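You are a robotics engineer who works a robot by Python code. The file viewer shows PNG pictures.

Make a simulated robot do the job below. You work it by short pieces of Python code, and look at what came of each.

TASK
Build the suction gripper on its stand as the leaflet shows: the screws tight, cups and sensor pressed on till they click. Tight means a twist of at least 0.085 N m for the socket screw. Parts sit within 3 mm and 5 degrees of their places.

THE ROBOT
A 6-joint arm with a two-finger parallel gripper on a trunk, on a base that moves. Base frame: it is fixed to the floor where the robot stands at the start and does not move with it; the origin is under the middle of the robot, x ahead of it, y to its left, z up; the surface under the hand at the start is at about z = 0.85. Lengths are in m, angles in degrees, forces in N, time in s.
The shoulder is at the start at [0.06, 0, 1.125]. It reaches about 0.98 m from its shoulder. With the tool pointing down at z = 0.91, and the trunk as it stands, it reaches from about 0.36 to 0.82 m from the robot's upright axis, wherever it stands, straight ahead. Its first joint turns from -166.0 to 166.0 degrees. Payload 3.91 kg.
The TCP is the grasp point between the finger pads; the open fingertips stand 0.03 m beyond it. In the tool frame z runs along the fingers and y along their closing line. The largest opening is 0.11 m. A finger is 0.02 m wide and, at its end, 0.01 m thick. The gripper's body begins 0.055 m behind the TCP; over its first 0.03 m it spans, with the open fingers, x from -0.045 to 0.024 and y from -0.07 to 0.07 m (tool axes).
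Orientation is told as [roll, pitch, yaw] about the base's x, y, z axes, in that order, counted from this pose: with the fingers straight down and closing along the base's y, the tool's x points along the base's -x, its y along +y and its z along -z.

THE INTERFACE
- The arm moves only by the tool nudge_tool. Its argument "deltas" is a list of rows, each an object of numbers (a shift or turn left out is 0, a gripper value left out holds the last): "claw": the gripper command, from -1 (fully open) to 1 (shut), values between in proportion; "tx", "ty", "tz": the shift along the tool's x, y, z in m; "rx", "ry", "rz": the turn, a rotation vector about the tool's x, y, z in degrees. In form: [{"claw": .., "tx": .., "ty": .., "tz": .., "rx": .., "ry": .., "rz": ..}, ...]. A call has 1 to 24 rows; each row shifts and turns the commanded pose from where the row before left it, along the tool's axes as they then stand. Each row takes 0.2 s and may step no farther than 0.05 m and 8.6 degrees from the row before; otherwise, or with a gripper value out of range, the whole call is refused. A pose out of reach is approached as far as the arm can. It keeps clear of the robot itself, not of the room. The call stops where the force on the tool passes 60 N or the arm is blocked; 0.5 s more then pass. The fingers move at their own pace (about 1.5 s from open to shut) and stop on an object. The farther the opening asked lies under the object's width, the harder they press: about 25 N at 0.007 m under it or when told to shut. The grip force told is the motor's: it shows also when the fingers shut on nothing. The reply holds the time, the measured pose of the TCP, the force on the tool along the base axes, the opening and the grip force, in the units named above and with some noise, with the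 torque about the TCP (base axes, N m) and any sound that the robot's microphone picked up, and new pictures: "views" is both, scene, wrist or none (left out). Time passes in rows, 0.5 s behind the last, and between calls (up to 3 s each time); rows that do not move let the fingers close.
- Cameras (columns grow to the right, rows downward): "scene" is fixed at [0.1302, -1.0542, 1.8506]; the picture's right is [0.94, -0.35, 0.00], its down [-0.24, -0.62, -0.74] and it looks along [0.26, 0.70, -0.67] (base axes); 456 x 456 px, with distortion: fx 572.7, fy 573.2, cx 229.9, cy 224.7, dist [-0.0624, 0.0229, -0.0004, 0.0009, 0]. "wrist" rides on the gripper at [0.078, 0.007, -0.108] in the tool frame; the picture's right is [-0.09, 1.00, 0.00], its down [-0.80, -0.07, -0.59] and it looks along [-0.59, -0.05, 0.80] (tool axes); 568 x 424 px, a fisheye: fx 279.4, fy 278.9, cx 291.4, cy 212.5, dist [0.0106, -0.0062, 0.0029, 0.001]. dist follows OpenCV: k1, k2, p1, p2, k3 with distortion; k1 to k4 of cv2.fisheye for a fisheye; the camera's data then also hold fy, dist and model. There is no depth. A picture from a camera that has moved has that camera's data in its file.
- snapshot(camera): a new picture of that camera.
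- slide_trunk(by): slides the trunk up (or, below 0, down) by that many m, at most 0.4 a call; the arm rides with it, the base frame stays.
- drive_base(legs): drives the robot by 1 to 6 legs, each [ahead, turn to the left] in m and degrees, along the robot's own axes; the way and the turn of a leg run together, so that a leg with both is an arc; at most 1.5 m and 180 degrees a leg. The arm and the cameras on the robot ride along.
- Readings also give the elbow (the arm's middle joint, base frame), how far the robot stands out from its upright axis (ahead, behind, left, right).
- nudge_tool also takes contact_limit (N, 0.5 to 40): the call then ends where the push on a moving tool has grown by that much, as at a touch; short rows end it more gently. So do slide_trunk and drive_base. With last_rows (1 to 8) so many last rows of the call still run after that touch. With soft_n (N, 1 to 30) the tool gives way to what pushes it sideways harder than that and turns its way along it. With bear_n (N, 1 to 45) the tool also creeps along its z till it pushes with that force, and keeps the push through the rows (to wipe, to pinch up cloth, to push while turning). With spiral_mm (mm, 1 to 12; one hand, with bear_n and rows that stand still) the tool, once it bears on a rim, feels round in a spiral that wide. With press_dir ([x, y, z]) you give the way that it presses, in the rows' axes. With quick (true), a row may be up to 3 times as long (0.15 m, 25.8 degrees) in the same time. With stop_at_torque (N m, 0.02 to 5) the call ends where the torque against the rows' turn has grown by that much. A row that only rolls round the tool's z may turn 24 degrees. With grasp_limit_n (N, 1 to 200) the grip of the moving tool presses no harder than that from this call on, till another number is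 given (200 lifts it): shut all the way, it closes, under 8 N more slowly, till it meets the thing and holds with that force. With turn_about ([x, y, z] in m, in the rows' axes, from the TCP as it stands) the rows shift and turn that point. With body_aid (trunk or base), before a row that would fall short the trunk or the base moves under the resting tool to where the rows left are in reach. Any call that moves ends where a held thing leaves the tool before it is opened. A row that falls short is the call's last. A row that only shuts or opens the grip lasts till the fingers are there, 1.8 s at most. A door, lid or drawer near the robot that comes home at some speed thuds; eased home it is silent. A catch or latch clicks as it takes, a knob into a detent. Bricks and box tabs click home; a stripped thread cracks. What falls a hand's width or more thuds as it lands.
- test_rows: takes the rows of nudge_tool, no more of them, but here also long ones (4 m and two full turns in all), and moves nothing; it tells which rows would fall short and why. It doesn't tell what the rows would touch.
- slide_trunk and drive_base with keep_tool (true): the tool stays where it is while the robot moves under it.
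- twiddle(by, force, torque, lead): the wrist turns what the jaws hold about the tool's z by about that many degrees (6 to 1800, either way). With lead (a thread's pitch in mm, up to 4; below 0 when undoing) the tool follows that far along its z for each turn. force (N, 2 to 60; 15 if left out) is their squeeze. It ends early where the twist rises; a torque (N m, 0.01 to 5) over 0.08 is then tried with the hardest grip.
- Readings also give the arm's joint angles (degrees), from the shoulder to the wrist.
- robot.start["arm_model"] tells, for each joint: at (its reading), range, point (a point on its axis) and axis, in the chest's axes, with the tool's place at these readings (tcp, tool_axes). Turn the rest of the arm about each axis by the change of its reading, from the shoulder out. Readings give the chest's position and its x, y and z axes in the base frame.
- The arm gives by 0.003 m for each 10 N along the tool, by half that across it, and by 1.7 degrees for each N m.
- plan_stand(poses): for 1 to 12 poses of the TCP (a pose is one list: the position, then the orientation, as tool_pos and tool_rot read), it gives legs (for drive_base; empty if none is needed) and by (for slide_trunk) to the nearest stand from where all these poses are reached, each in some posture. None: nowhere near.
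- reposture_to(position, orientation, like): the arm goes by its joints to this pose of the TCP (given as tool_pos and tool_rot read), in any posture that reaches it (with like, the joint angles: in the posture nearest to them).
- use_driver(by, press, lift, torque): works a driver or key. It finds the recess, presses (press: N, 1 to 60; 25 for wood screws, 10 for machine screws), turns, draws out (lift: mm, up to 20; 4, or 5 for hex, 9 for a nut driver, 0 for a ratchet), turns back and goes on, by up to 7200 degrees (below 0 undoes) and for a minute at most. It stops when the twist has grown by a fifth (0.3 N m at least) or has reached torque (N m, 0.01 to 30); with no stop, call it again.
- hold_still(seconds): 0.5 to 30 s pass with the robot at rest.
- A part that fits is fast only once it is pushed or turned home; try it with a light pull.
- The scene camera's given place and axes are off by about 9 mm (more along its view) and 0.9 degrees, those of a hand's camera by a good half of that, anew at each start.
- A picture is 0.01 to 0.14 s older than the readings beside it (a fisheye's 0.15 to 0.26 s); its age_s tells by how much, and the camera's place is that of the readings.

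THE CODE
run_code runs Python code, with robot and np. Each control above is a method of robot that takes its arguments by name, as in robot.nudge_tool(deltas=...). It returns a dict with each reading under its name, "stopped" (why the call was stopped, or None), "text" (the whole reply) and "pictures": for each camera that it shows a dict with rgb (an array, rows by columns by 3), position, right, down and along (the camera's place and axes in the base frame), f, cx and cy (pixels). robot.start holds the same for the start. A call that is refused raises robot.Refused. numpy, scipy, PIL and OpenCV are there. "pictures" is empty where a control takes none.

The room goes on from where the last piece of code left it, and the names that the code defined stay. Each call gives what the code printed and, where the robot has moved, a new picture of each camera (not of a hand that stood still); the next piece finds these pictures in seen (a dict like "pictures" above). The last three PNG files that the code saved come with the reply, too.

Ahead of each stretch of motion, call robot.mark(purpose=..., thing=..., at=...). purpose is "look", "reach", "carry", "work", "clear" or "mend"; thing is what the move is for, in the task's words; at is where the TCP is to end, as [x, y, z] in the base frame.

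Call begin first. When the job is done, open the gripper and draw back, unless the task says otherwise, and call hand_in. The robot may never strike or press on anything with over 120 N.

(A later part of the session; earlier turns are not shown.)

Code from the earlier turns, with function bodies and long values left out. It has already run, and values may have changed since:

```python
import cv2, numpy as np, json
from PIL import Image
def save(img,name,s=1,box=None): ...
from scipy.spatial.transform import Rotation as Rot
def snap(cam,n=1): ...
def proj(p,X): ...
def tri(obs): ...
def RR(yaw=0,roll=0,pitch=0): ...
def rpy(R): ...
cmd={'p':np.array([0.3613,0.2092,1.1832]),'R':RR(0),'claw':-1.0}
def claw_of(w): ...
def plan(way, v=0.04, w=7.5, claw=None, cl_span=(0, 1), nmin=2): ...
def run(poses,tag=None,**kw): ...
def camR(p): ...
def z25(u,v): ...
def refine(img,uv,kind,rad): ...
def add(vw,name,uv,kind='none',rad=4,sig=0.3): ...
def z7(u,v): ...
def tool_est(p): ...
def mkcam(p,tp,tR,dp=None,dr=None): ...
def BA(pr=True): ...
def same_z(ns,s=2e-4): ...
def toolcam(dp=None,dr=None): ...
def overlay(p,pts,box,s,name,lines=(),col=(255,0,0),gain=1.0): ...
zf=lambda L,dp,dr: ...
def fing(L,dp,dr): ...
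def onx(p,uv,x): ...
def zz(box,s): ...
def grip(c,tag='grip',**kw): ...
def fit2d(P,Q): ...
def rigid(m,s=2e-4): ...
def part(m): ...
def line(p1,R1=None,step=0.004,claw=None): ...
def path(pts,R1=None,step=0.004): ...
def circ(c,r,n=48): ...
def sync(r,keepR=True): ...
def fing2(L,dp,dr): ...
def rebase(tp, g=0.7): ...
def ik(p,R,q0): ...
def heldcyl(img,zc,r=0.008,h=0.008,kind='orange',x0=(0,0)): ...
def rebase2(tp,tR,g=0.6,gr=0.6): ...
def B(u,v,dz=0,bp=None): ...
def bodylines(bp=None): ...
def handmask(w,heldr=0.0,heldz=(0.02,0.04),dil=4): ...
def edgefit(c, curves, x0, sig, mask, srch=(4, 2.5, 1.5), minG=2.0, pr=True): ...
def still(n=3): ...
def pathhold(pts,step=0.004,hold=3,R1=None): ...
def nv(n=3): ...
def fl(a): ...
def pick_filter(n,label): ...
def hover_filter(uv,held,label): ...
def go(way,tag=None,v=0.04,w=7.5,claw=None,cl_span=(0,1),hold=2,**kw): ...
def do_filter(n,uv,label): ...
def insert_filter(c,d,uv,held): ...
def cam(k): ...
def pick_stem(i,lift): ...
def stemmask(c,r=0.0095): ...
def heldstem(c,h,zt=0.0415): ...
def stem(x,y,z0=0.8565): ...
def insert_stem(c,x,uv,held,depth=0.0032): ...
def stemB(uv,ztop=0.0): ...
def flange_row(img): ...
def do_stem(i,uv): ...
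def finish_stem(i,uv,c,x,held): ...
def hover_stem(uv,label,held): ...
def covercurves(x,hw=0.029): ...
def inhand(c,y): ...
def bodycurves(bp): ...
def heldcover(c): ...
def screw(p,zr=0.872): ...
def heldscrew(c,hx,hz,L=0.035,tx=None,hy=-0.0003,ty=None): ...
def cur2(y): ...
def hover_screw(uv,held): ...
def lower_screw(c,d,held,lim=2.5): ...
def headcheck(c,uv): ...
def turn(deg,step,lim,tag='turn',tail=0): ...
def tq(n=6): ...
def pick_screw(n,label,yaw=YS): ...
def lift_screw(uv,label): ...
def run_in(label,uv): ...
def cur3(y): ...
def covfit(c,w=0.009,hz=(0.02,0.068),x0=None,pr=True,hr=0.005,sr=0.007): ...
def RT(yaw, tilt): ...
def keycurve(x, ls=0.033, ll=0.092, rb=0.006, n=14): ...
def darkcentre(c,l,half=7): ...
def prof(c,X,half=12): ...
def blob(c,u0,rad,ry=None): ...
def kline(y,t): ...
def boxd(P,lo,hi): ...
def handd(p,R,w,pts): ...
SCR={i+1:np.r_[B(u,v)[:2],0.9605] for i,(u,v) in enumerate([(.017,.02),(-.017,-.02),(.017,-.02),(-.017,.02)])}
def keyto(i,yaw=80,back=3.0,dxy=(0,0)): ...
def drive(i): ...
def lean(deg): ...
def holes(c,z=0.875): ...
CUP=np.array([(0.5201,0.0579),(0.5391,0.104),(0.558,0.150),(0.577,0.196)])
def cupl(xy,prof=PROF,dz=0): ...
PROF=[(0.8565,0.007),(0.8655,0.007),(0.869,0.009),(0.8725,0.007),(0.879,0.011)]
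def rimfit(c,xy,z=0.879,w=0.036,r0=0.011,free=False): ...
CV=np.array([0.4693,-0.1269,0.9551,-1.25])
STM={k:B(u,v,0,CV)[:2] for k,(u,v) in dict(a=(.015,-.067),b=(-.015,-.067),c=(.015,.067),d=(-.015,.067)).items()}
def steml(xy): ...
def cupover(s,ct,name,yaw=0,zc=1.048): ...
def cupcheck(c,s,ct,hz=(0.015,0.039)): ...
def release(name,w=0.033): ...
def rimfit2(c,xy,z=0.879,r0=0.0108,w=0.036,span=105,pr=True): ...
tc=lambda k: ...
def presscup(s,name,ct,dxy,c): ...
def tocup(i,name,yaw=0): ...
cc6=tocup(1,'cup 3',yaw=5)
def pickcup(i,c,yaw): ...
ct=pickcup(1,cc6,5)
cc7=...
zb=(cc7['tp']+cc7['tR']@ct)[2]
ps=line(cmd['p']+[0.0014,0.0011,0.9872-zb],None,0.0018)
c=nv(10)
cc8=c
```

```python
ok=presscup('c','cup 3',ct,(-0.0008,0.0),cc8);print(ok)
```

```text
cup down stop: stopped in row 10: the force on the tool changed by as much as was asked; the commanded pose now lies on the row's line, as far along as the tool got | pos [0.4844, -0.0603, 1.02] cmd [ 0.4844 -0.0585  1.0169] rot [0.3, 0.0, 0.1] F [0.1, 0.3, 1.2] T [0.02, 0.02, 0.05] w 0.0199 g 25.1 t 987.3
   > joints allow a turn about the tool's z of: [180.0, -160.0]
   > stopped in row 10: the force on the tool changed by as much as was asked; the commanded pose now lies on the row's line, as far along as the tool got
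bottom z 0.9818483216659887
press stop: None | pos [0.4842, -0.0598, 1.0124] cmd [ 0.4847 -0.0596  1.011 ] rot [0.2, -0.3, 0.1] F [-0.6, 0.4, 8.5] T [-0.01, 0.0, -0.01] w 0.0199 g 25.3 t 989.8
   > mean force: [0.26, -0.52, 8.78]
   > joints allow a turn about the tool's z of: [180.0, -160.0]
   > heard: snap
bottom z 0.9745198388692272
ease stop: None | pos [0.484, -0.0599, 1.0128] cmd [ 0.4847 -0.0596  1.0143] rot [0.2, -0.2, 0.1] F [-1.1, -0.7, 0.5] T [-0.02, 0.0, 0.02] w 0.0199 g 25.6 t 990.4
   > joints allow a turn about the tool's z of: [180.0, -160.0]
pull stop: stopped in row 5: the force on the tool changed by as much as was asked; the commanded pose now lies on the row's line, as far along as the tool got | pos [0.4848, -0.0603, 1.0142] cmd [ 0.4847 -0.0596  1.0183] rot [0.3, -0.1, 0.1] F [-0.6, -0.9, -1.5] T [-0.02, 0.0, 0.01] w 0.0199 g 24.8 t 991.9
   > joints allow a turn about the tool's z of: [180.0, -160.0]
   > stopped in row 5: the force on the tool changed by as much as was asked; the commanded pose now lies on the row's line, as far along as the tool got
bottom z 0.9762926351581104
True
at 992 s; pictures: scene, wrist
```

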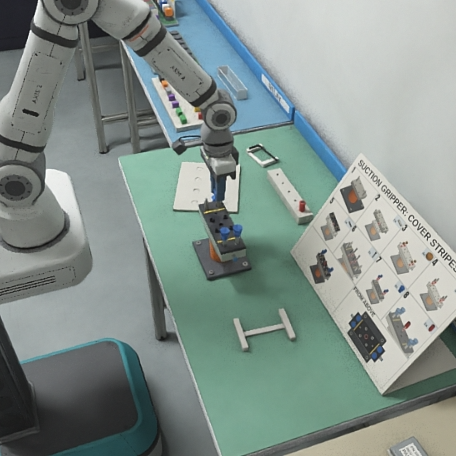

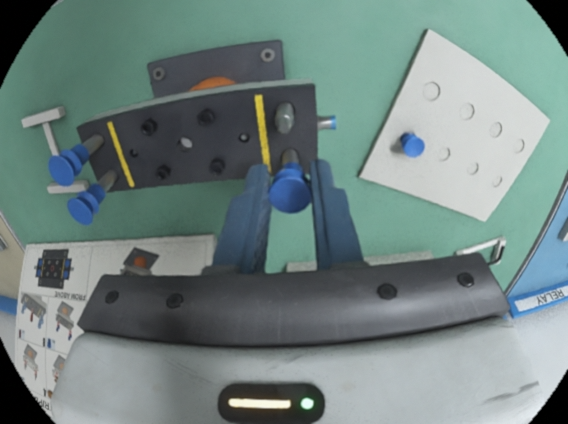

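```python
release('cup 3');cc9=tocup(0,'cup 4',yaw=3)
```

```text
open stop: None | pos [0.485, -0.0603, 1.0141] cmd [ 0.4849 -0.0597  1.0152] rot [0.3, -0.1, 0.1] F [0.7, 0.3, 0.5] T [0.01, -0.01, 0.02] w 0.0333 g 0.0 t 992.5
   > mean force: [0.21, 0.35, -0.06]
   > joints allow a turn about the tool's z of: [180.0, -160.0]
over cup stop: None | pos [0.5194, 0.06, 0.9172] cmd [0.5211 0.0578 0.919 ] rot [-0.3, 0.3, 2.8] F [-0.8, -0.3, -0.5] T [-0.01, 0.05, 0.01] w 0.0357 g 0.0 t 994.7
   > mean force: [0.17, -0.13, -0.17]
   > joints allow a turn about the tool's z of: [160.0, -170.0]
v127 [0.5197 0.06   0.918 ] [-0.2983  0.3022  2.7774]
rim [0.5203 0.057  0.0111] 36 rms mm 0.2266745157333837
at 995 s; pictures: scene, wrist, a.png
```

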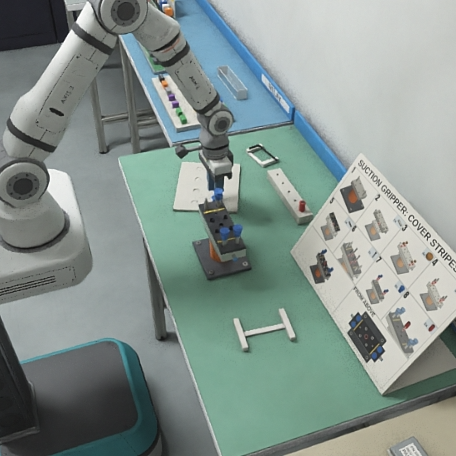

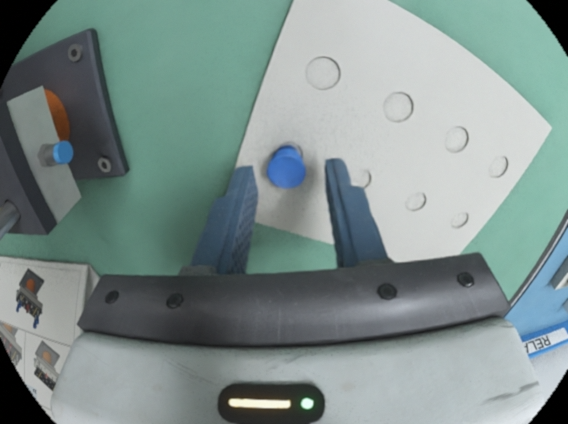

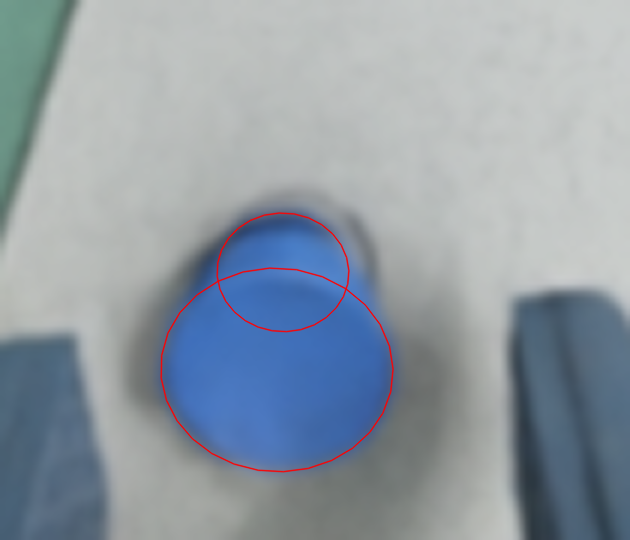

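```python
ct=pickcup(0,cc9,3);print(ct)
if ct is not None:
    c=cupover('d',ct,'cup 4',zc=1.047);cc10=c;st_,y=cupcheck(c,'d',ct,(ct[2]-0.024,ct[2]))
```

```text
down stop: None | pos [0.5203, 0.0552, 0.8936] cmd [0.5203 0.0574 0.8945] rot [-0.1, -0.4, 2.8] F [-0.2, 0.6, 0.2] T [0.02, 0.01, -0.03] w 0.029 g 0.2 t 996.3
   > joints allow a turn about the tool's z of: [170.0, -170.0]
grip stop: None | pos [0.5205, 0.0545, 0.894] cmd [0.5203 0.0574 0.8945] rot [-0.1, -0.4, 3.3] F [-0.1, -0.3, 1.4] T [-0.04, -0.04, -0.03] w 0.0202 g 25.1 t 997.1
   > mean force: [-0.08, -0.04, 0.51]
   > joints allow a turn about the tool's z of: [170.0, -170.0]
v128 [0.5203 0.0555 0.895 ] [-0.072  -0.3228  3.3024]
rim [0.5205 0.0556 0.0108] 19 rms mm 0.0877230056646938
rim in tool [-0.0001  0.0001  0.016 ]
[-0.0001 -0.0004  0.04  ]
cup over d stop: None | pos [0.4554, -0.0618, 1.0321] cmd [ 0.4549 -0.059   1.0325] rot [0.0, -0.2, 0.1] F [-0.8, -0.6, 0.5] T [0.0, 0.02, 0.01] w 0.0202 g 25.5 t 999.6
   > mean force: [-0.15, 0.01, -0.09]
   > joints allow a turn about the tool's z of: [180.0, -160.0]
v129 [ 0.456  -0.0609  1.0323] [ 0.0038 -0.2031  0.0297]
edgefit n 83 rms px 0.4219680021895996 x [ 0.4688 -0.1266  0.9556 -1.6036] d [-0.0005  0.0003  0.0005 -0.3536]
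stem tip in tool (cover fit) [0.0005 0.0017 0.0473] (stored) [0.0012 0.0015 0.0478]
edgefit n 22 rms px 0.665896611715856 x [-0.0001 -0.0002] d [0.     0.0002]
at 1000 s; pictures: scene, wrist, b.png, a.png
```

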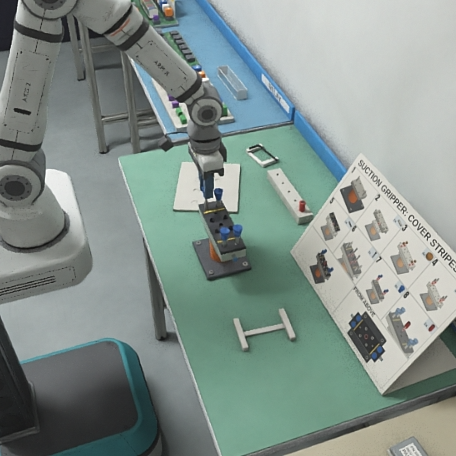

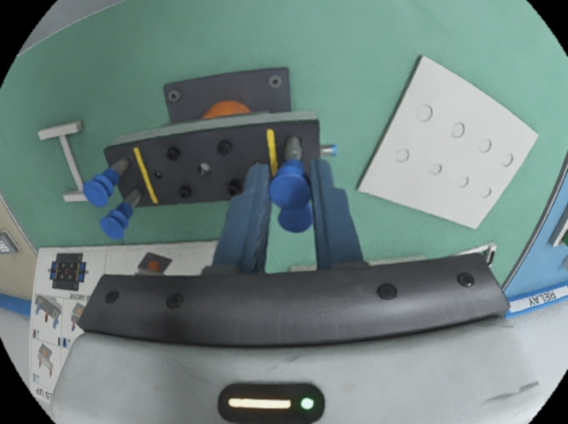

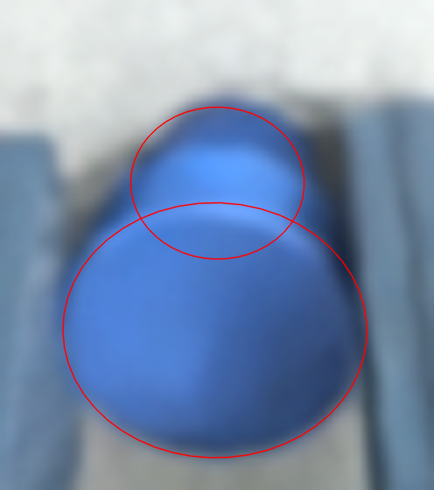

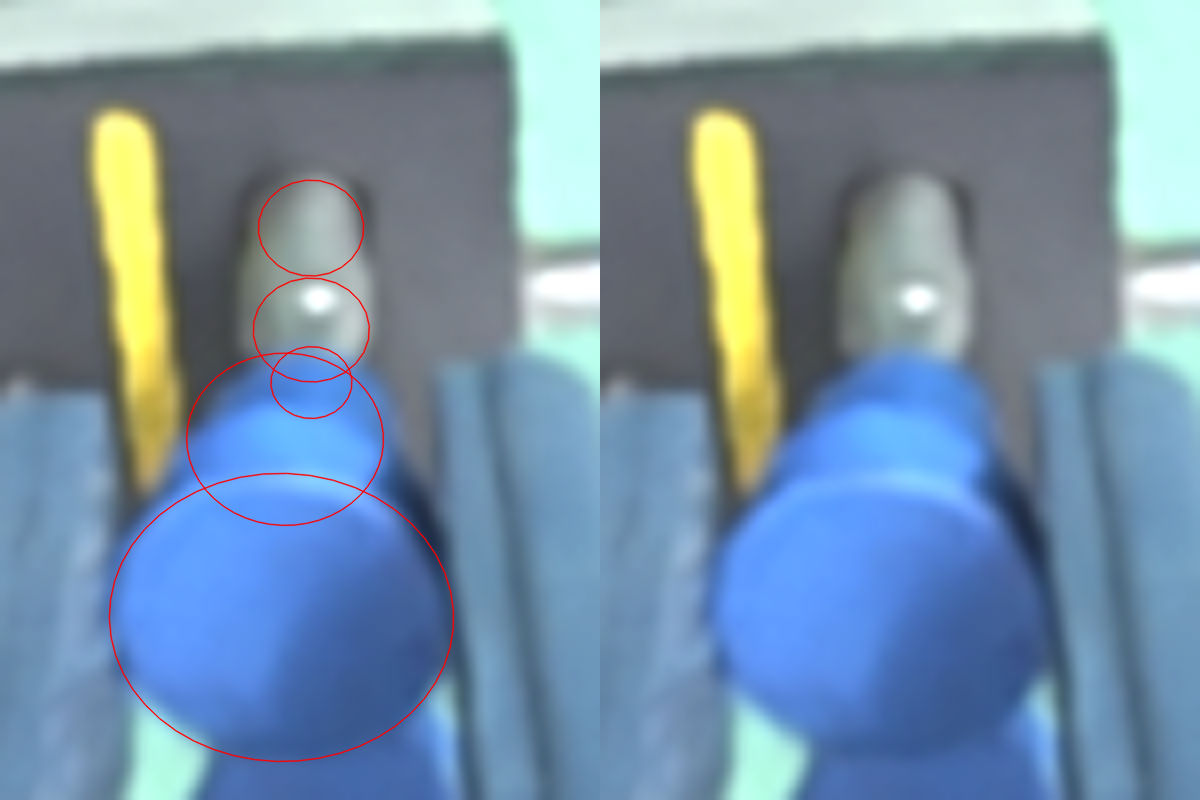

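```python
ct=np.array([-0.0001,0.0013,0.040])
R1=cmd['R']@Rot.from_euler('x',3.8,degrees=True).as_matrix()
bot=cmd['p']+cmd['R']@ct;zb=(cc10['tp']+cc10['tR']@ct)[2]
bot1=bot+[-0.0004,-0.0003,0.9875-zb]
ps=line(bot1-R1@ct,R1,0.0016);r=run(ps+[ps[-1]]*3,'closer')
c=nv(10);cc11=c;print(c['key'],c['tp'],rpy(c['tR']))
x,cur=covfit(c,0.0203,(0.016,0.04),x0=CV,hr=0.012,sr=0.007);st_=B(-.015,.067,0.0294,x)
cb=c['tp']+c['tR']@ct;print('stem',st_,'cup bottom',cb,'diff',st_-cb)
ax=np.array([0,np.sin(np.radians(3.8)),np.cos(np.radians(3.8))]);rim=c['tp']+c['tR']@(ct-0.024*ax)
a=overlay(c,[],(255,115,330,215),8,None,[circ(np.r_[st_[:2],z],r_,24) for z,r_ in ((0.9551,0.005),(0.9755,0.005))]+[circ(cb,0.007),circ(rim,0.0108)],gain=1.6)
Image.fromarray(np.hstack([a,overlay(c,[],(255,115,330,215),8,None,[],gain=1.6)])).save('a.png')
```

```text
closer stop: None | pos [0.4564, -0.0573, 1.0263] cmd [ 0.4545 -0.0566  1.0278] rot [-3.6, 0.0, 0.0] F [-0.6, 0.4, -0.1] T [-0.01, 0.04, 0.03] w 0.0202 g 25.1 t 1001.1
   > mean force: [0.3, 0.21, 0.35]
   > joints allow a turn about the tool's z of: [170.0, -170.0]
v130 [ 0.4559 -0.0577  1.0273] [-3.6661  0.0106 -0.0306]
edgefit n 77 rms px 0.31399684127497224 x [ 0.4686 -0.1262  0.955  -1.2116] d [-0.0007  0.0007 -0.0001  0.0384]
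stem [ 0.455  -0.0589  0.9844] cup bottom [ 0.456  -0.0589  0.9873] diff [-0.0009  0.     -0.0028]
at 1001 s; pictures: scene, wrist, a.png
```

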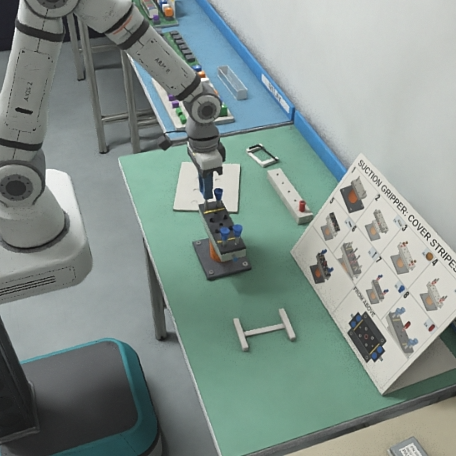

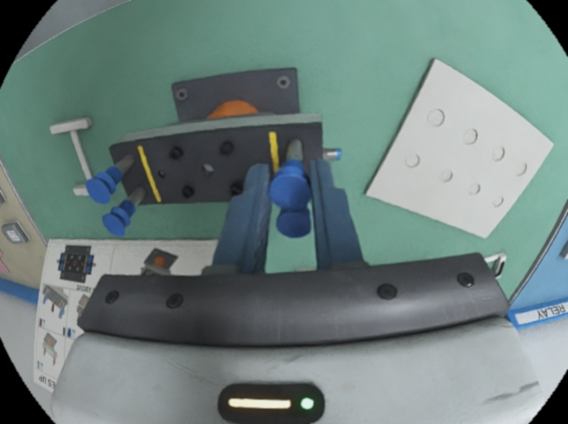

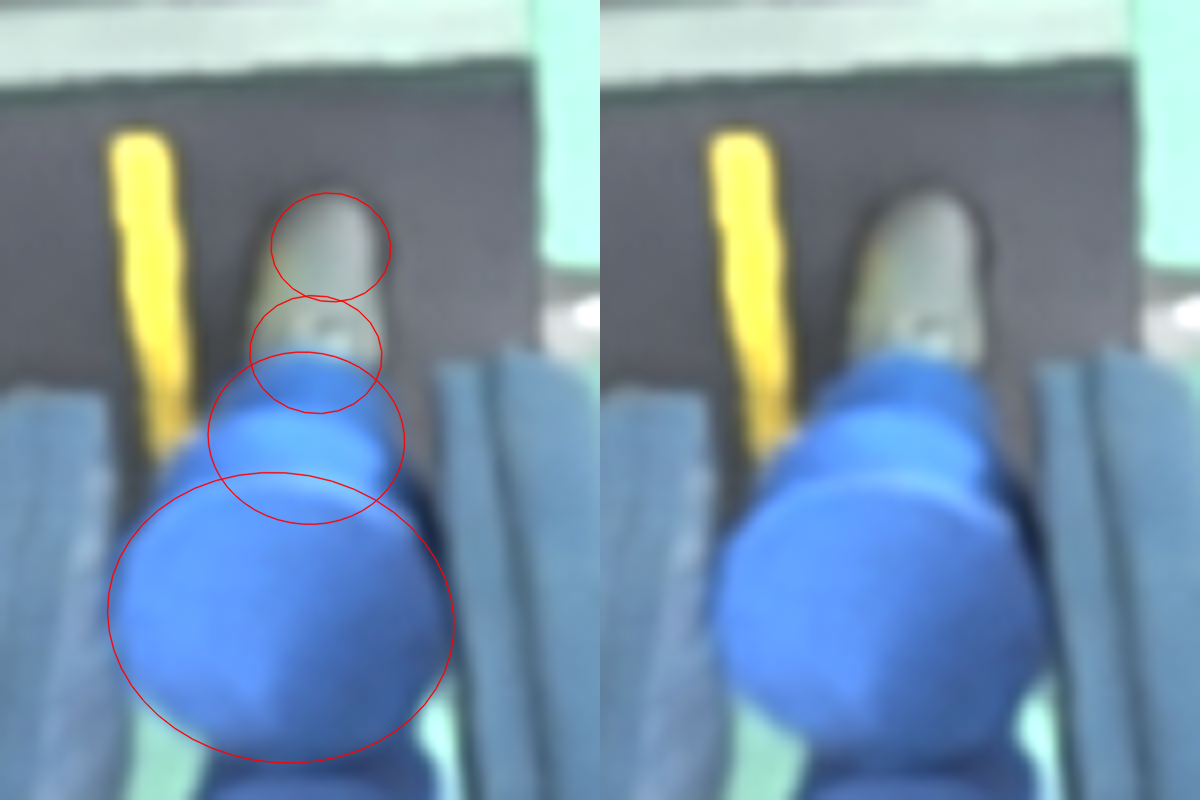

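```python
ok=presscup('d','cup 4',ct,(-0.0008,-0.0001),cc11);print(ok)
```

```text
cup down stop: stopped in row 10: the force on the tool changed by as much as was asked; the commanded pose now lies on the row's line, as far along as the tool got | pos [0.4538, -0.0582, 1.0195] cmd [ 0.4537 -0.0567  1.0173] rot [-3.6, 0.0, 0.0] F [0.4, 0.6, 1.5] T [-0.02, -0.02, 0.03] w 0.0202 g 25.2 t 1003.5
   > joints allow a turn about the tool's z of: [170.0, -170.0]
   > stopped in row 10: the force on the tool changed by as much as was asked; the commanded pose now lies on the row's line, as far along as the tool got
bottom z 0.9812268345183086
press stop: None | pos [0.4548, -0.058, 1.0142] cmd [ 0.4543 -0.058   1.012 ] rot [-3.6, -0.1, 0.0] F [1.4, -0.2, 7.7] T [-0.01, -0.01, 0.0] w 0.0202 g 25.1 t 1006.1
   > mean force: [0.39, 0.13, 6.9]
   > joints allow a turn about the tool's z of: [170.0, -170.0]
   > heard: snap
bottom z 0.9754865235386998
ease stop: None | pos [0.4549, -0.0578, 1.0146] cmd [ 0.4543 -0.058   1.0148] rot [-3.6, 0.0, 0.0] F [-0.6, -0.3, 0.9] T [-0.01, 0.01, 0.0] w 0.0202 g 24.5 t 1006.8
   > joints allow a turn about the tool's z of: [170.0, -170.0]
pull stop: stopped in row 5: the force on the tool changed by as much as was asked; the commanded pose now lies on the row's line, as far along as the tool got | pos [0.4541, -0.0578, 1.0162] cmd [ 0.4543 -0.058   1.0188] rot [-3.6, 0.1, 0.0] F [-0.5, 0.4, -1.8] T [-0.04, 0.03, -0.01] w 0.0202 g 25.6 t 1008.2
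   > joints allow a turn about the tool's z of: [170.0, -170.0]
   > stopped in row 5: the force on the tool changed by as much as was asked; the commanded pose now lies on the row's line, as far along as the tool got
bottom z 0.9767341680922863
True
at 1008 s; pictures: scene, wrist
```

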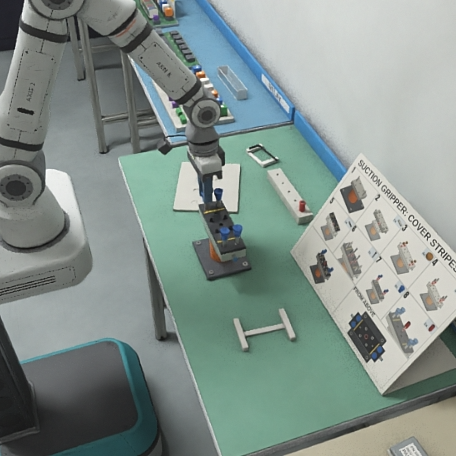

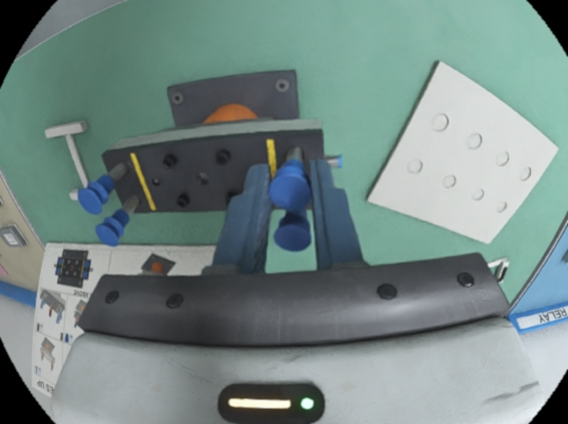

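```python
SN=np.array([0.7161,-0.0605])
def snl(xy,top=0.900,r_=0.007): return [circ(np.r_[xy,0.875],r_,28),circ(np.r_[xy,top],r_,28)]
ims=[]
for k in ('v83','v84','v97','v99','v106','v101','v77','v78'):
    k=cam(k);u=proj(k,np.r_[SN,0.888]).astype(int);u=np.clip(u,28,[568-28,424-28]);ims.append(overlay(k,[],(u[0]-28,u[1]-28,u[0]+28,u[1]+28),7,None,snl(SN)))
Image.fromarray(np.vstack([np.hstack(ims[:4]),np.hstack(ims[4:])])).save('a.png')
s=snap('scene',10);save(s['rgb'],'b.png',9,(345,270,456,370))
```

```text
at 1008 s; pictures: a.png, b.png
```

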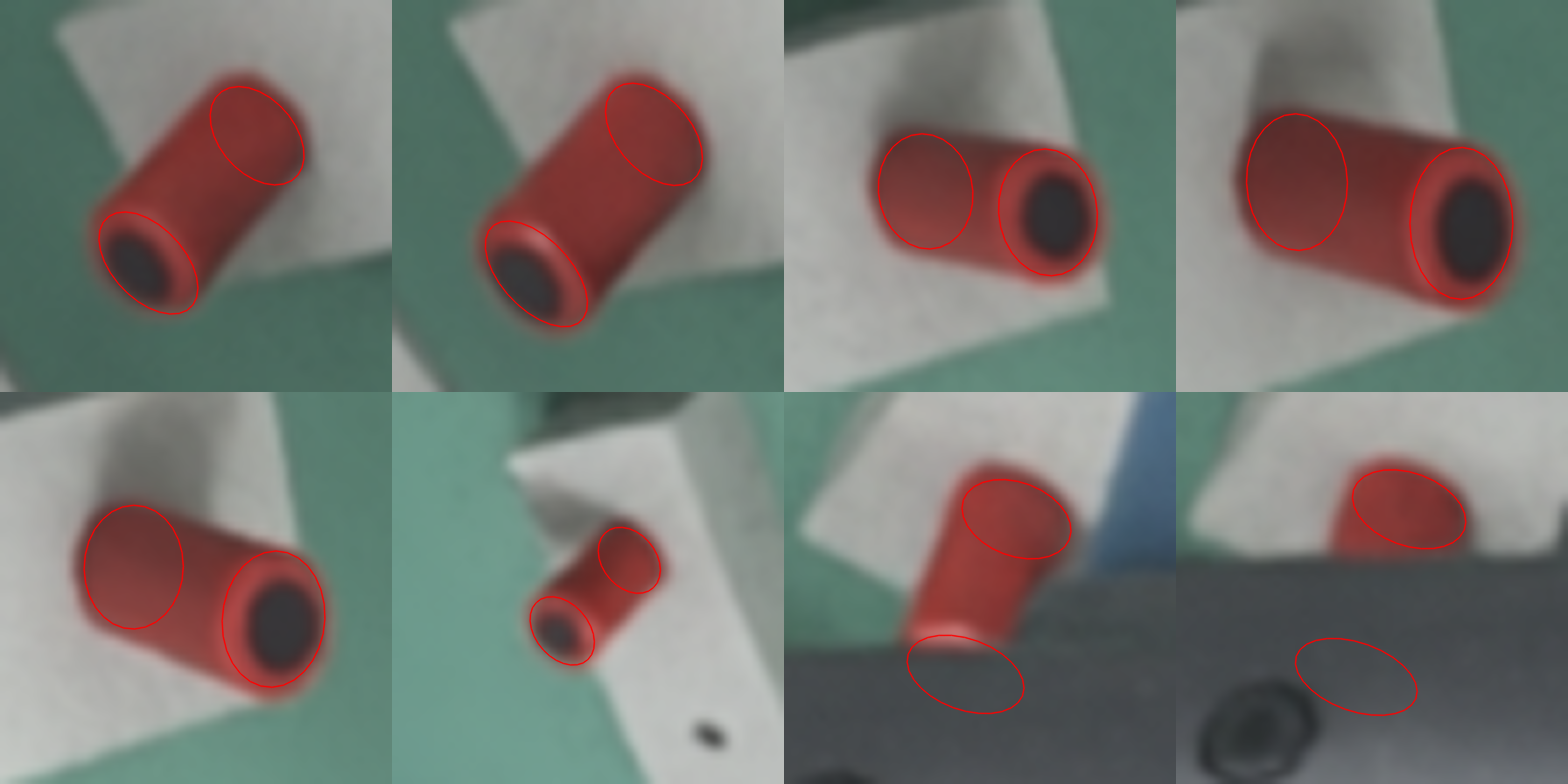

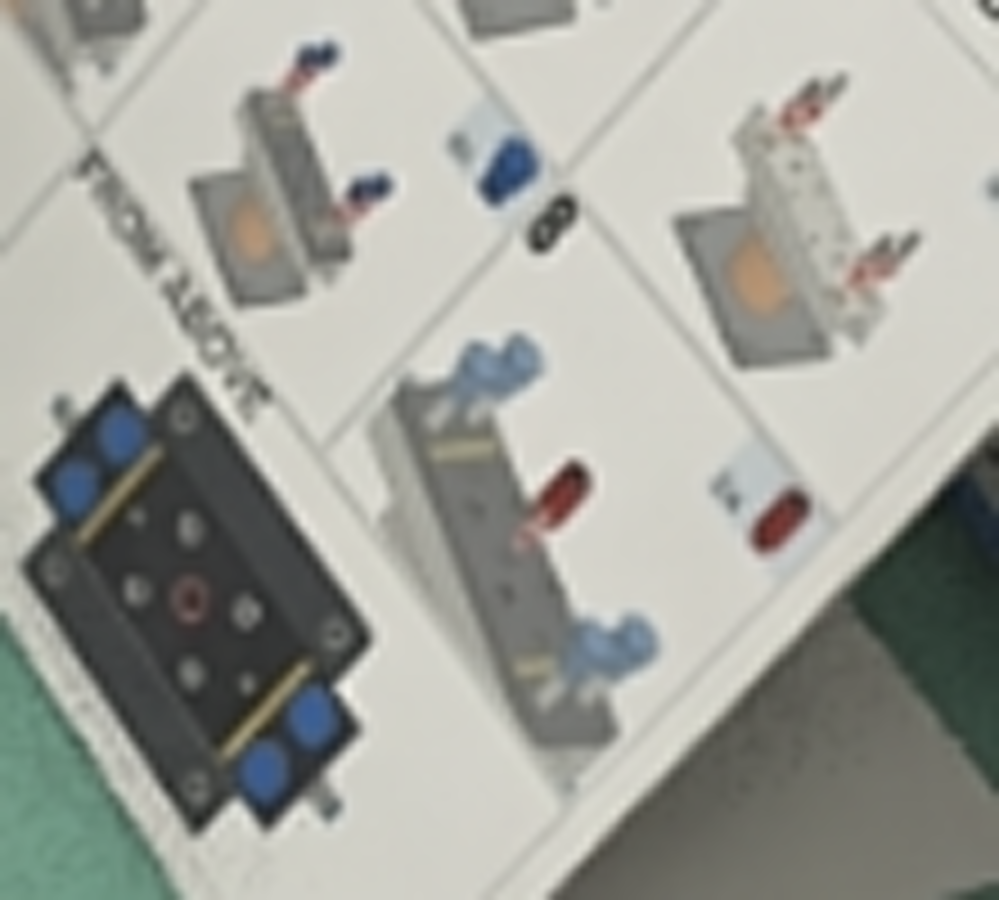

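```python
release('cup 4')
SN=np.array([0.7162,-0.0602]);Rc=RR(0);hv=np.r_[SN,0.940]+0.0004*Rc[:,1];p0=cmd['p'].copy()
robot.mark(purpose="reach",thing="sensor",at=fl(np.r_[SN,0.915]))
way=[(p0-0.028*cmd['R'][:,2],cmd['R']),(np.array([0.485,-0.057,1.055]),RR(0,-2)),(np.array([0.60,-0.058,1.035]),Rc),(hv+[-0.012,0,0.03],Rc),(hv,Rc)]
r=go(way,'over sensor',v=0.04,claw=claw_of(0.03),cl_span=(0.4,1),hold=3)
c=nv(6);cs1=c;print(c['key'],c['tp'],rpy(c['tR']))
def snfit(c,xy,top=0.901,w=0.03):
    return edgefit(c,lambda x:[circ(np.r_[x[0],x[1],top],x[2],32)[:-1]],[xy[0],xy[1],0.0045],[.003,.003,0.001],handmask(w,0,(0.02,0.021),1),srch=(3,2,1.5),minG=1.5)
x=snfit(c,SN);overlay(c,[],(250,125,335,200),8,'a.png',snl(x[:2],0.901,0.0075)+[circ(np.r_[x[:2],0.901],x[2])]);
```

```text
open stop: None | pos [0.4538, -0.0572, 1.0147] cmd [ 0.4549 -0.0578  1.0167] rot [-3.6, 0.1, 0.0] F [0.0, 0.3, -0.2] T [-0.01, 0.0, 0.02] w 0.0332 g 0.0 t 1008.8
   > mean force: [-0.24, 0.2, -0.48]
   > joints allow a turn about the tool's z of: [170.0, -170.0]
over sensor stop: None | pos [0.7154, -0.0596, 0.9426] cmd [ 0.7162 -0.0598  0.94  ] rot [-0.2, 0.1, 0.0] F [-0.6, 1.0, -0.4] T [0.02, -0.03, 0.06] w 0.0301 g 0.1 t 1011.6
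   > mean force: [0.22, 0.06, -0.02]
   > joints allow a turn about the tool's z of: [170.0, -160.0]
v131 [ 0.7154 -0.0591  0.9423] [-0.2055  0.0834  0.0742]
edgefit n 32 rms px 0.17328985430483027 x [ 0.7153 -0.0609  0.0048] d [-0.0009 -0.0007  0.0003]
at 1012 s; pictures: scene, wrist, a.png
```

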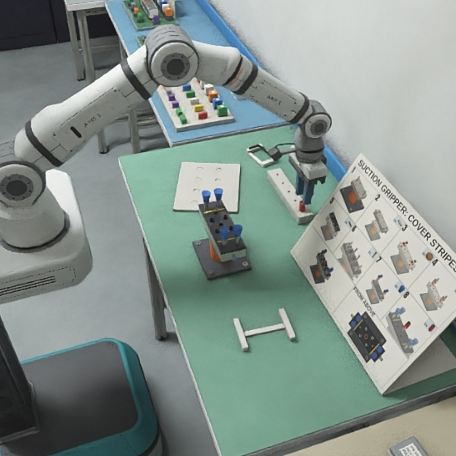

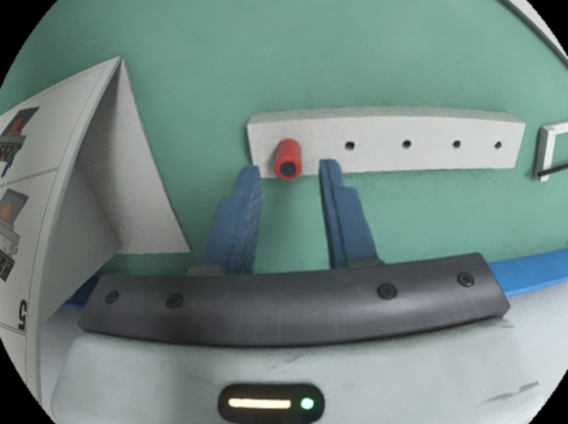

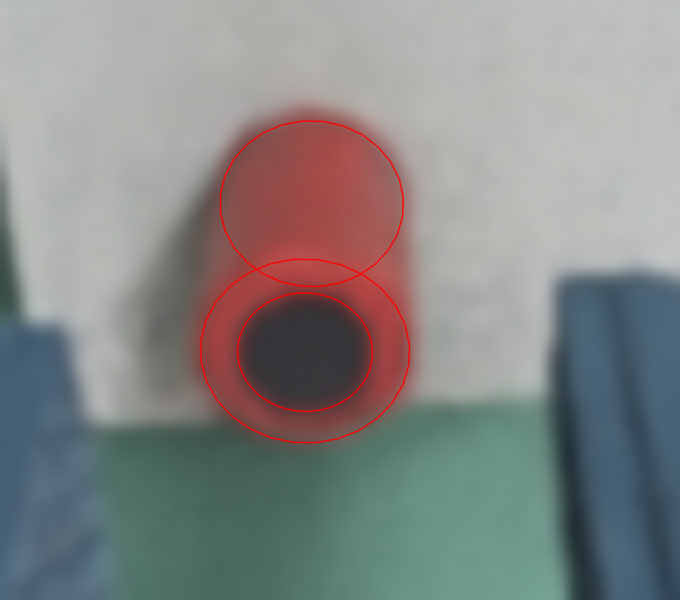

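```python
SN=np.array([0.7150,-0.0608]);rebase2(cs1['tp'],cs1['tR'],0.6,0.7)
Pc=np.r_[SN,0.915]+0.0004*Rc[:,1]
ps=plan([(Pc,Rc)],0.008,5,claw=claw_of(0.023));r=run(ps+[ps[-1]]*2,'down',contact_limit=4)
c=nv(6);cs2=c;print(c['key'],c['tp'],rpy(c['tR']))
x=snfit(c,SN,0.902,0.023);x1=snfit(cs1,SN,0.902)
print('tri',tri([(c,proj(c,np.r_[x[:2],0.902])),(cs1,proj(cs1,np.r_[x1[:2],0.902]))]+[(cam(k),blob(cam(k),proj(cam(k),np.r_[0.7158,-0.0605,0.902]),6)) for k in ('v97','v99','v106')]))
print('in tool',c['tR'].T@(np.r_[x[:2],0.902]-c['tp']))
overlay(c,[],(250,140,335,215),8,'a.png',snl(x[:2],0.901,0.008)+[circ(np.r_[x[:2],0.902],x[2])]);
```

```text
down stop: None | pos [0.7166, -0.0618, 0.9133] cmd [ 0.715  -0.0604  0.915 ] rot [-0.2, 0.1, 0.0] F [0.7, -0.4, 0.3] T [-0.02, -0.01, 0.02] w 0.0231 g 0.0 t 1013.5
   > mean force: [-0.13, 0.33, -0.49]
   > joints allow a turn about the tool's z of: [170.0, -160.0]
v132 [ 0.7159 -0.0613  0.9149] [-0.2282  0.0421  0.0485]
edgefit n 32 rms px 0.16362109299762614 x [ 0.7151 -0.0613  0.0049] d [ 0.0001 -0.0005  0.0004]
edgefit n 32 rms px 0.1730589842262514 x [ 0.7148 -0.0608  0.0048] d [-0.0002  0.      0.0003]
tri (array([ 0.7155, -0.061 ,  0.9008]), [array([ 0.8, -0.7]), array([-0.2,  0.2]), array([0.2, 0.1]), array([ 0.1, -0.1]), array([ 0.2, -0.3])])
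in tool [ 0.0008 -0.      0.0129]
at 1014 s; pictures: scene, wrist, a.png
```

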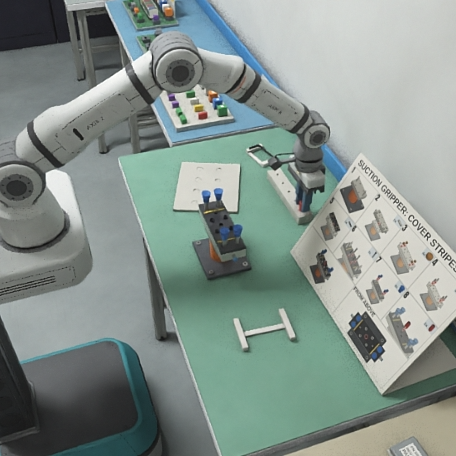

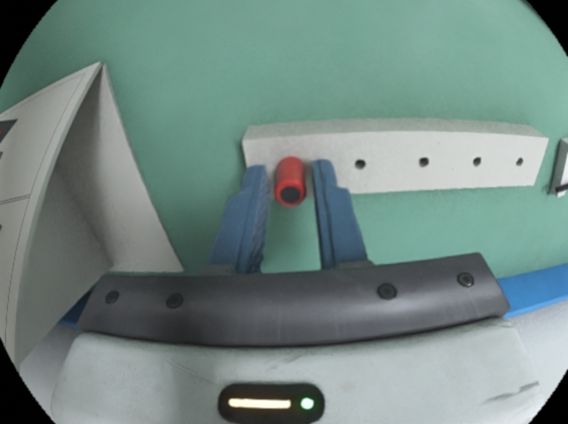

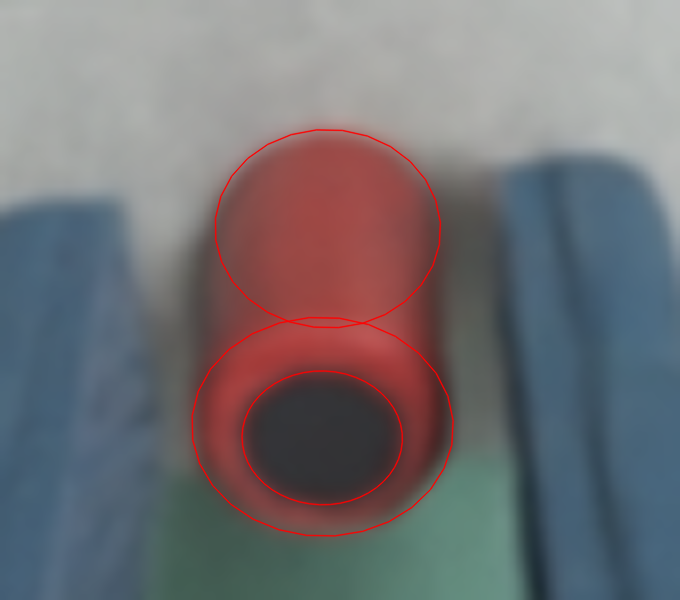

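```python
r=grip(1.0)
c=nv(6);cs3=c;print(c['key'],c['tp'],rpy(c['tR']))
x=snfit(c,SN,0.9012,0.0155);stT=c['tR'].T@(np.r_[x[:2],0.9012]-c['tp']);print('top in tool',stT)
sh=np.array([stT[0],stT[1],stT[2]+0.0262]) # shoulder
HC=np.array([0.4687,-0.1266,0.9551]);Pt=HC+[0,0,0.026]-Rc@sh;p0=cmd['p'].copy()
robot.mark(purpose="carry",thing="sensor",at=fl(HC-Rc@sh))
if 0.013<r['gripper_width']<0.017:
    ps=plan([(p0+[0,0,0.024],Rc)],0.007,5);r=run(ps,'draw out',contact_limit=8)
    if not r['stopped']:
        way=[(p0+[-0.012,-0.003,0.06],Rc),(np.array([0.60,-0.10,1.03]),Rc),(Pt+[0.035,0.003,0.012],Rc),(Pt,Rc)]
        r=go(way,'sensor over hole',v=0.035,hold=3)
        c=nv(10);cs4=c;print(c['key'],c['tp'],rpy(c['tR']))
        overlay(c,[],(245,110,340,215),8,'a.png',[circ(HC,0.005)],gain=1.5)
        s=snap('scene',10);save(s['rgb'],'b.png',10,(190,175,270,265))
```

```text
grip stop: None | pos [0.7167, -0.0621, 0.9129] cmd [ 0.715  -0.0604  0.915 ] rot [0.3, -0.2, 0.2] F [-0.1, 0.1, -0.3] T [-0.01, 0.0, -0.01] w 0.0147 g 24.9 t 1014.3
   > mean force: [0.09, -0.09, 0.01]
   > joints allow a turn about the tool's z of: [170.0, -160.0]
v133 [ 0.7162 -0.0612  0.9146] [ 0.2792 -0.1703  0.1315]
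edgefit n 31 rms px 0.5950032295249668 x [ 0.7162 -0.0605  0.0057] d [0.0012 0.0003 0.0012]
top in tool [0.0001 0.0007 0.0134]
draw out stop: None | pos [0.7145, -0.0614, 0.9372] cmd [ 0.715  -0.0604  0.939 ] rot [0.3, -0.2, 0.2] F [0.4, 0.0, -0.5] T [-0.04, -0.03, -0.02] w 0.0147 g 24.5 t 1015.9
   > joints allow a turn about the tool's z of: [170.0, -160.0]
sensor over hole stop: None | pos [0.4684, -0.1287, 1.0186] cmd [ 0.4688 -0.1273  1.0207] rot [-0.2, -0.2, 0.1] F [-0.1, -0.3, 0.5] T [0.02, -0.02, -0.01] w 0.0147 g 24.5 t 1018.8
   > mean force: [-0.11, 0.17, 0.08]
   > joints allow a turn about the tool's z of: [190.0, -150.0]
v134 [ 0.4687 -0.1289  1.0192] [-0.1924 -0.1827  0.0924]
at 1019 s; pictures: scene, wrist, a.png, b.png
```

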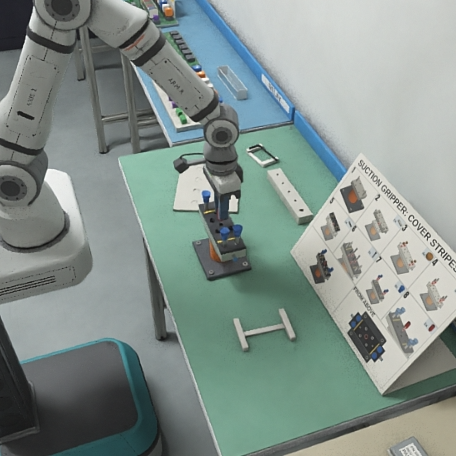

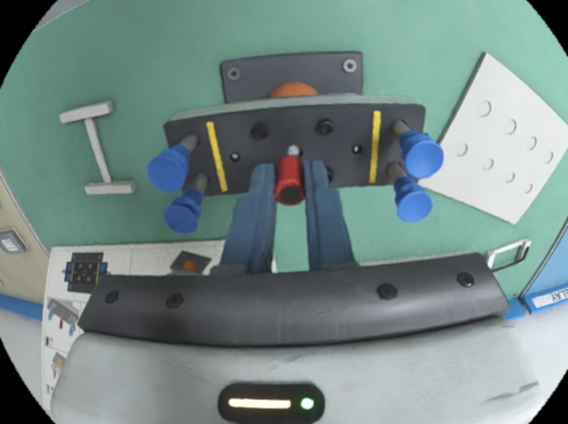

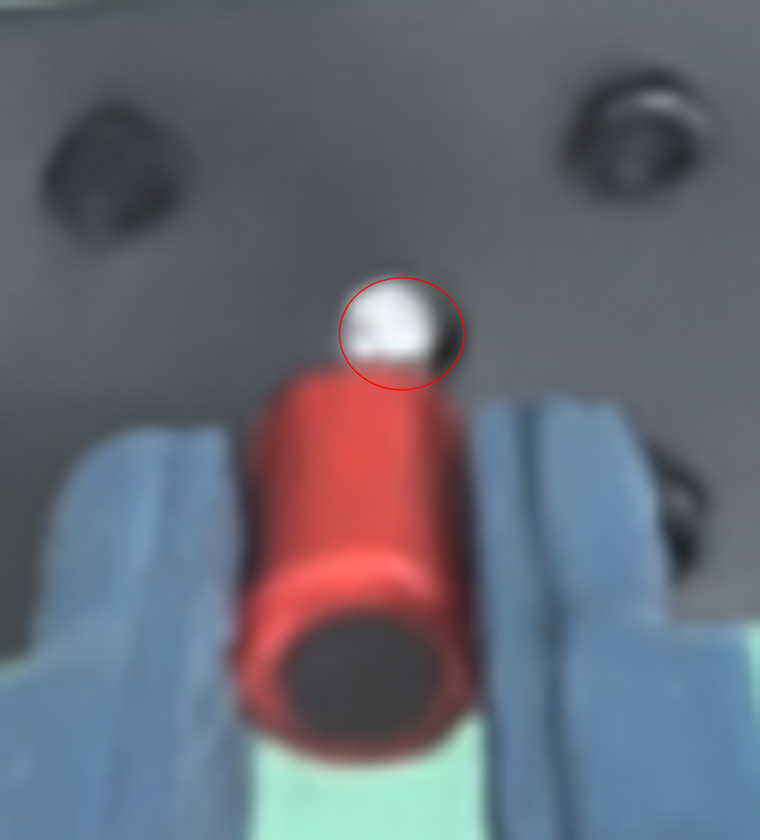

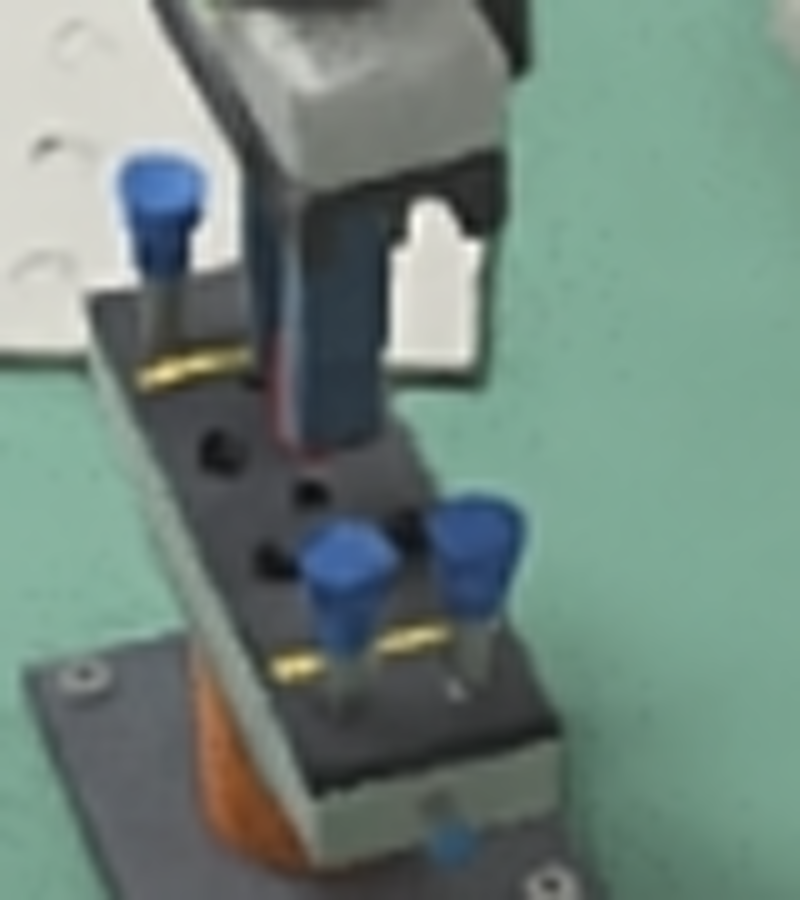

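```python
def sncheck(c):
    t=tc(c);y=edgefit(t,lambda x:[circ(np.r_[x[0],x[1],0.0134],x[2],32)[:-1]],[0.0002,-0.0002,0.0048],[.003,.003,0.0003],np.zeros((424,568),bool),srch=(2,1.5,1.2),minG=1.5)
    x,cur=covfit(c,0.0147,(0.013,0.04),x0=CV,hr=0.0085,sr=0.014);h=B(0,0,0,x);ht=c['tR'].T@(h-c['tp'])
    sb=np.r_[y[:2],0.0396];print('sensor',y,'hole in tool',ht,'world diff',h-(c['tp']+c['tR']@np.r_[y[:2],0.046]))
    a=overlay(t,[],(255,125,330,215),8,None,[circ(np.r_[y[:2],0.0134],y[2]),circ(sb,0.0075)]+[(l-c['tp'])@c['tR'] for l in cur(x)],gain=1.4)
    Image.fromarray(a).save('a.png');return y,h
y,h=sncheck(cs4)
```

```text
edgefit n 26 rms px 0.2586467565837591 x [ 0.0007 -0.0002  0.005 ] d [0.0005 0.     0.0002]
edgefit n 53 rms px 0.5214328925763901 x [ 0.4691 -0.1264  0.9555 -0.7591] d [-0.0002  0.0005  0.0004  0.4909]
sensor [ 0.0007 -0.0002  0.005 ] hole in tool [-0.0001  0.0028  0.0638] world diff [ 0.0009  0.0029 -0.0178]
at 1019 s; pictures: a.png
```

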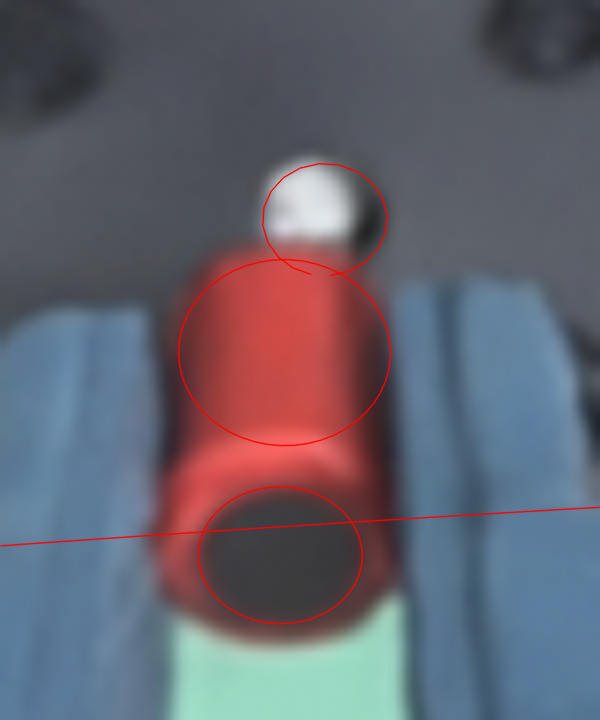

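```python
zs=(cs4['tp']+cs4['tR']@np.array([0,0,0.0396]))[2]
ps=line(cmd['p']+[0.0003,0.0022,0.9551+0.013-zs],None,0.003);r=run(ps+[ps[-1]]*3,'closer',contact_limit=3)
c=nv(10);cs5=c;print(c['key'],c['tp'],rpy(c['tR']));y,h=sncheck(c)
overlay(c,[],(200,100,390,215),5,'b.png',[circ(B(0,0,0,CV),0.005)]+[circ(B(0,v,0,CV),0.0032) for v in (-.04,.04)]+[circ(SCR[i],0.0047) for i in SCR],gain=1.5);
```

```text
closer stop: None | pos [0.4686, -0.1269, 1.0074] cmd [ 0.4691 -0.1251  1.0092] rot [-0.2, -0.2, 0.1] F [0.8, 0.6, -0.6] T [-0.02, 0.0, -0.03] w 0.0147 g 24.6 t 1020.4
   > mean force: [-0.26, -0.15, -0.02]
   > joints allow a turn about the tool's z of: [190.0, -150.0]
v135 [ 0.4695 -0.1264  1.0087] [-0.2146 -0.2098  0.063 ]
edgefit n 24 rms px 0.22912207268891024 x [ 0.0008 -0.0002  0.005 ] d [0.0006 0.     0.0002]
edgefit n 45 rms px 0.48705492514108206 x [ 0.4685 -0.1267  0.956  -1.1285] d [-0.0008  0.0002  0.0009  0.1215]
sensor [ 0.0008 -0.0002  0.005 ] hole in tool [ 0.0013 -0.0001  0.0527] world diff [-0.0005  0.     -0.0067]
at 1020 s; pictures: scene, wrist, a.png, b.png
```

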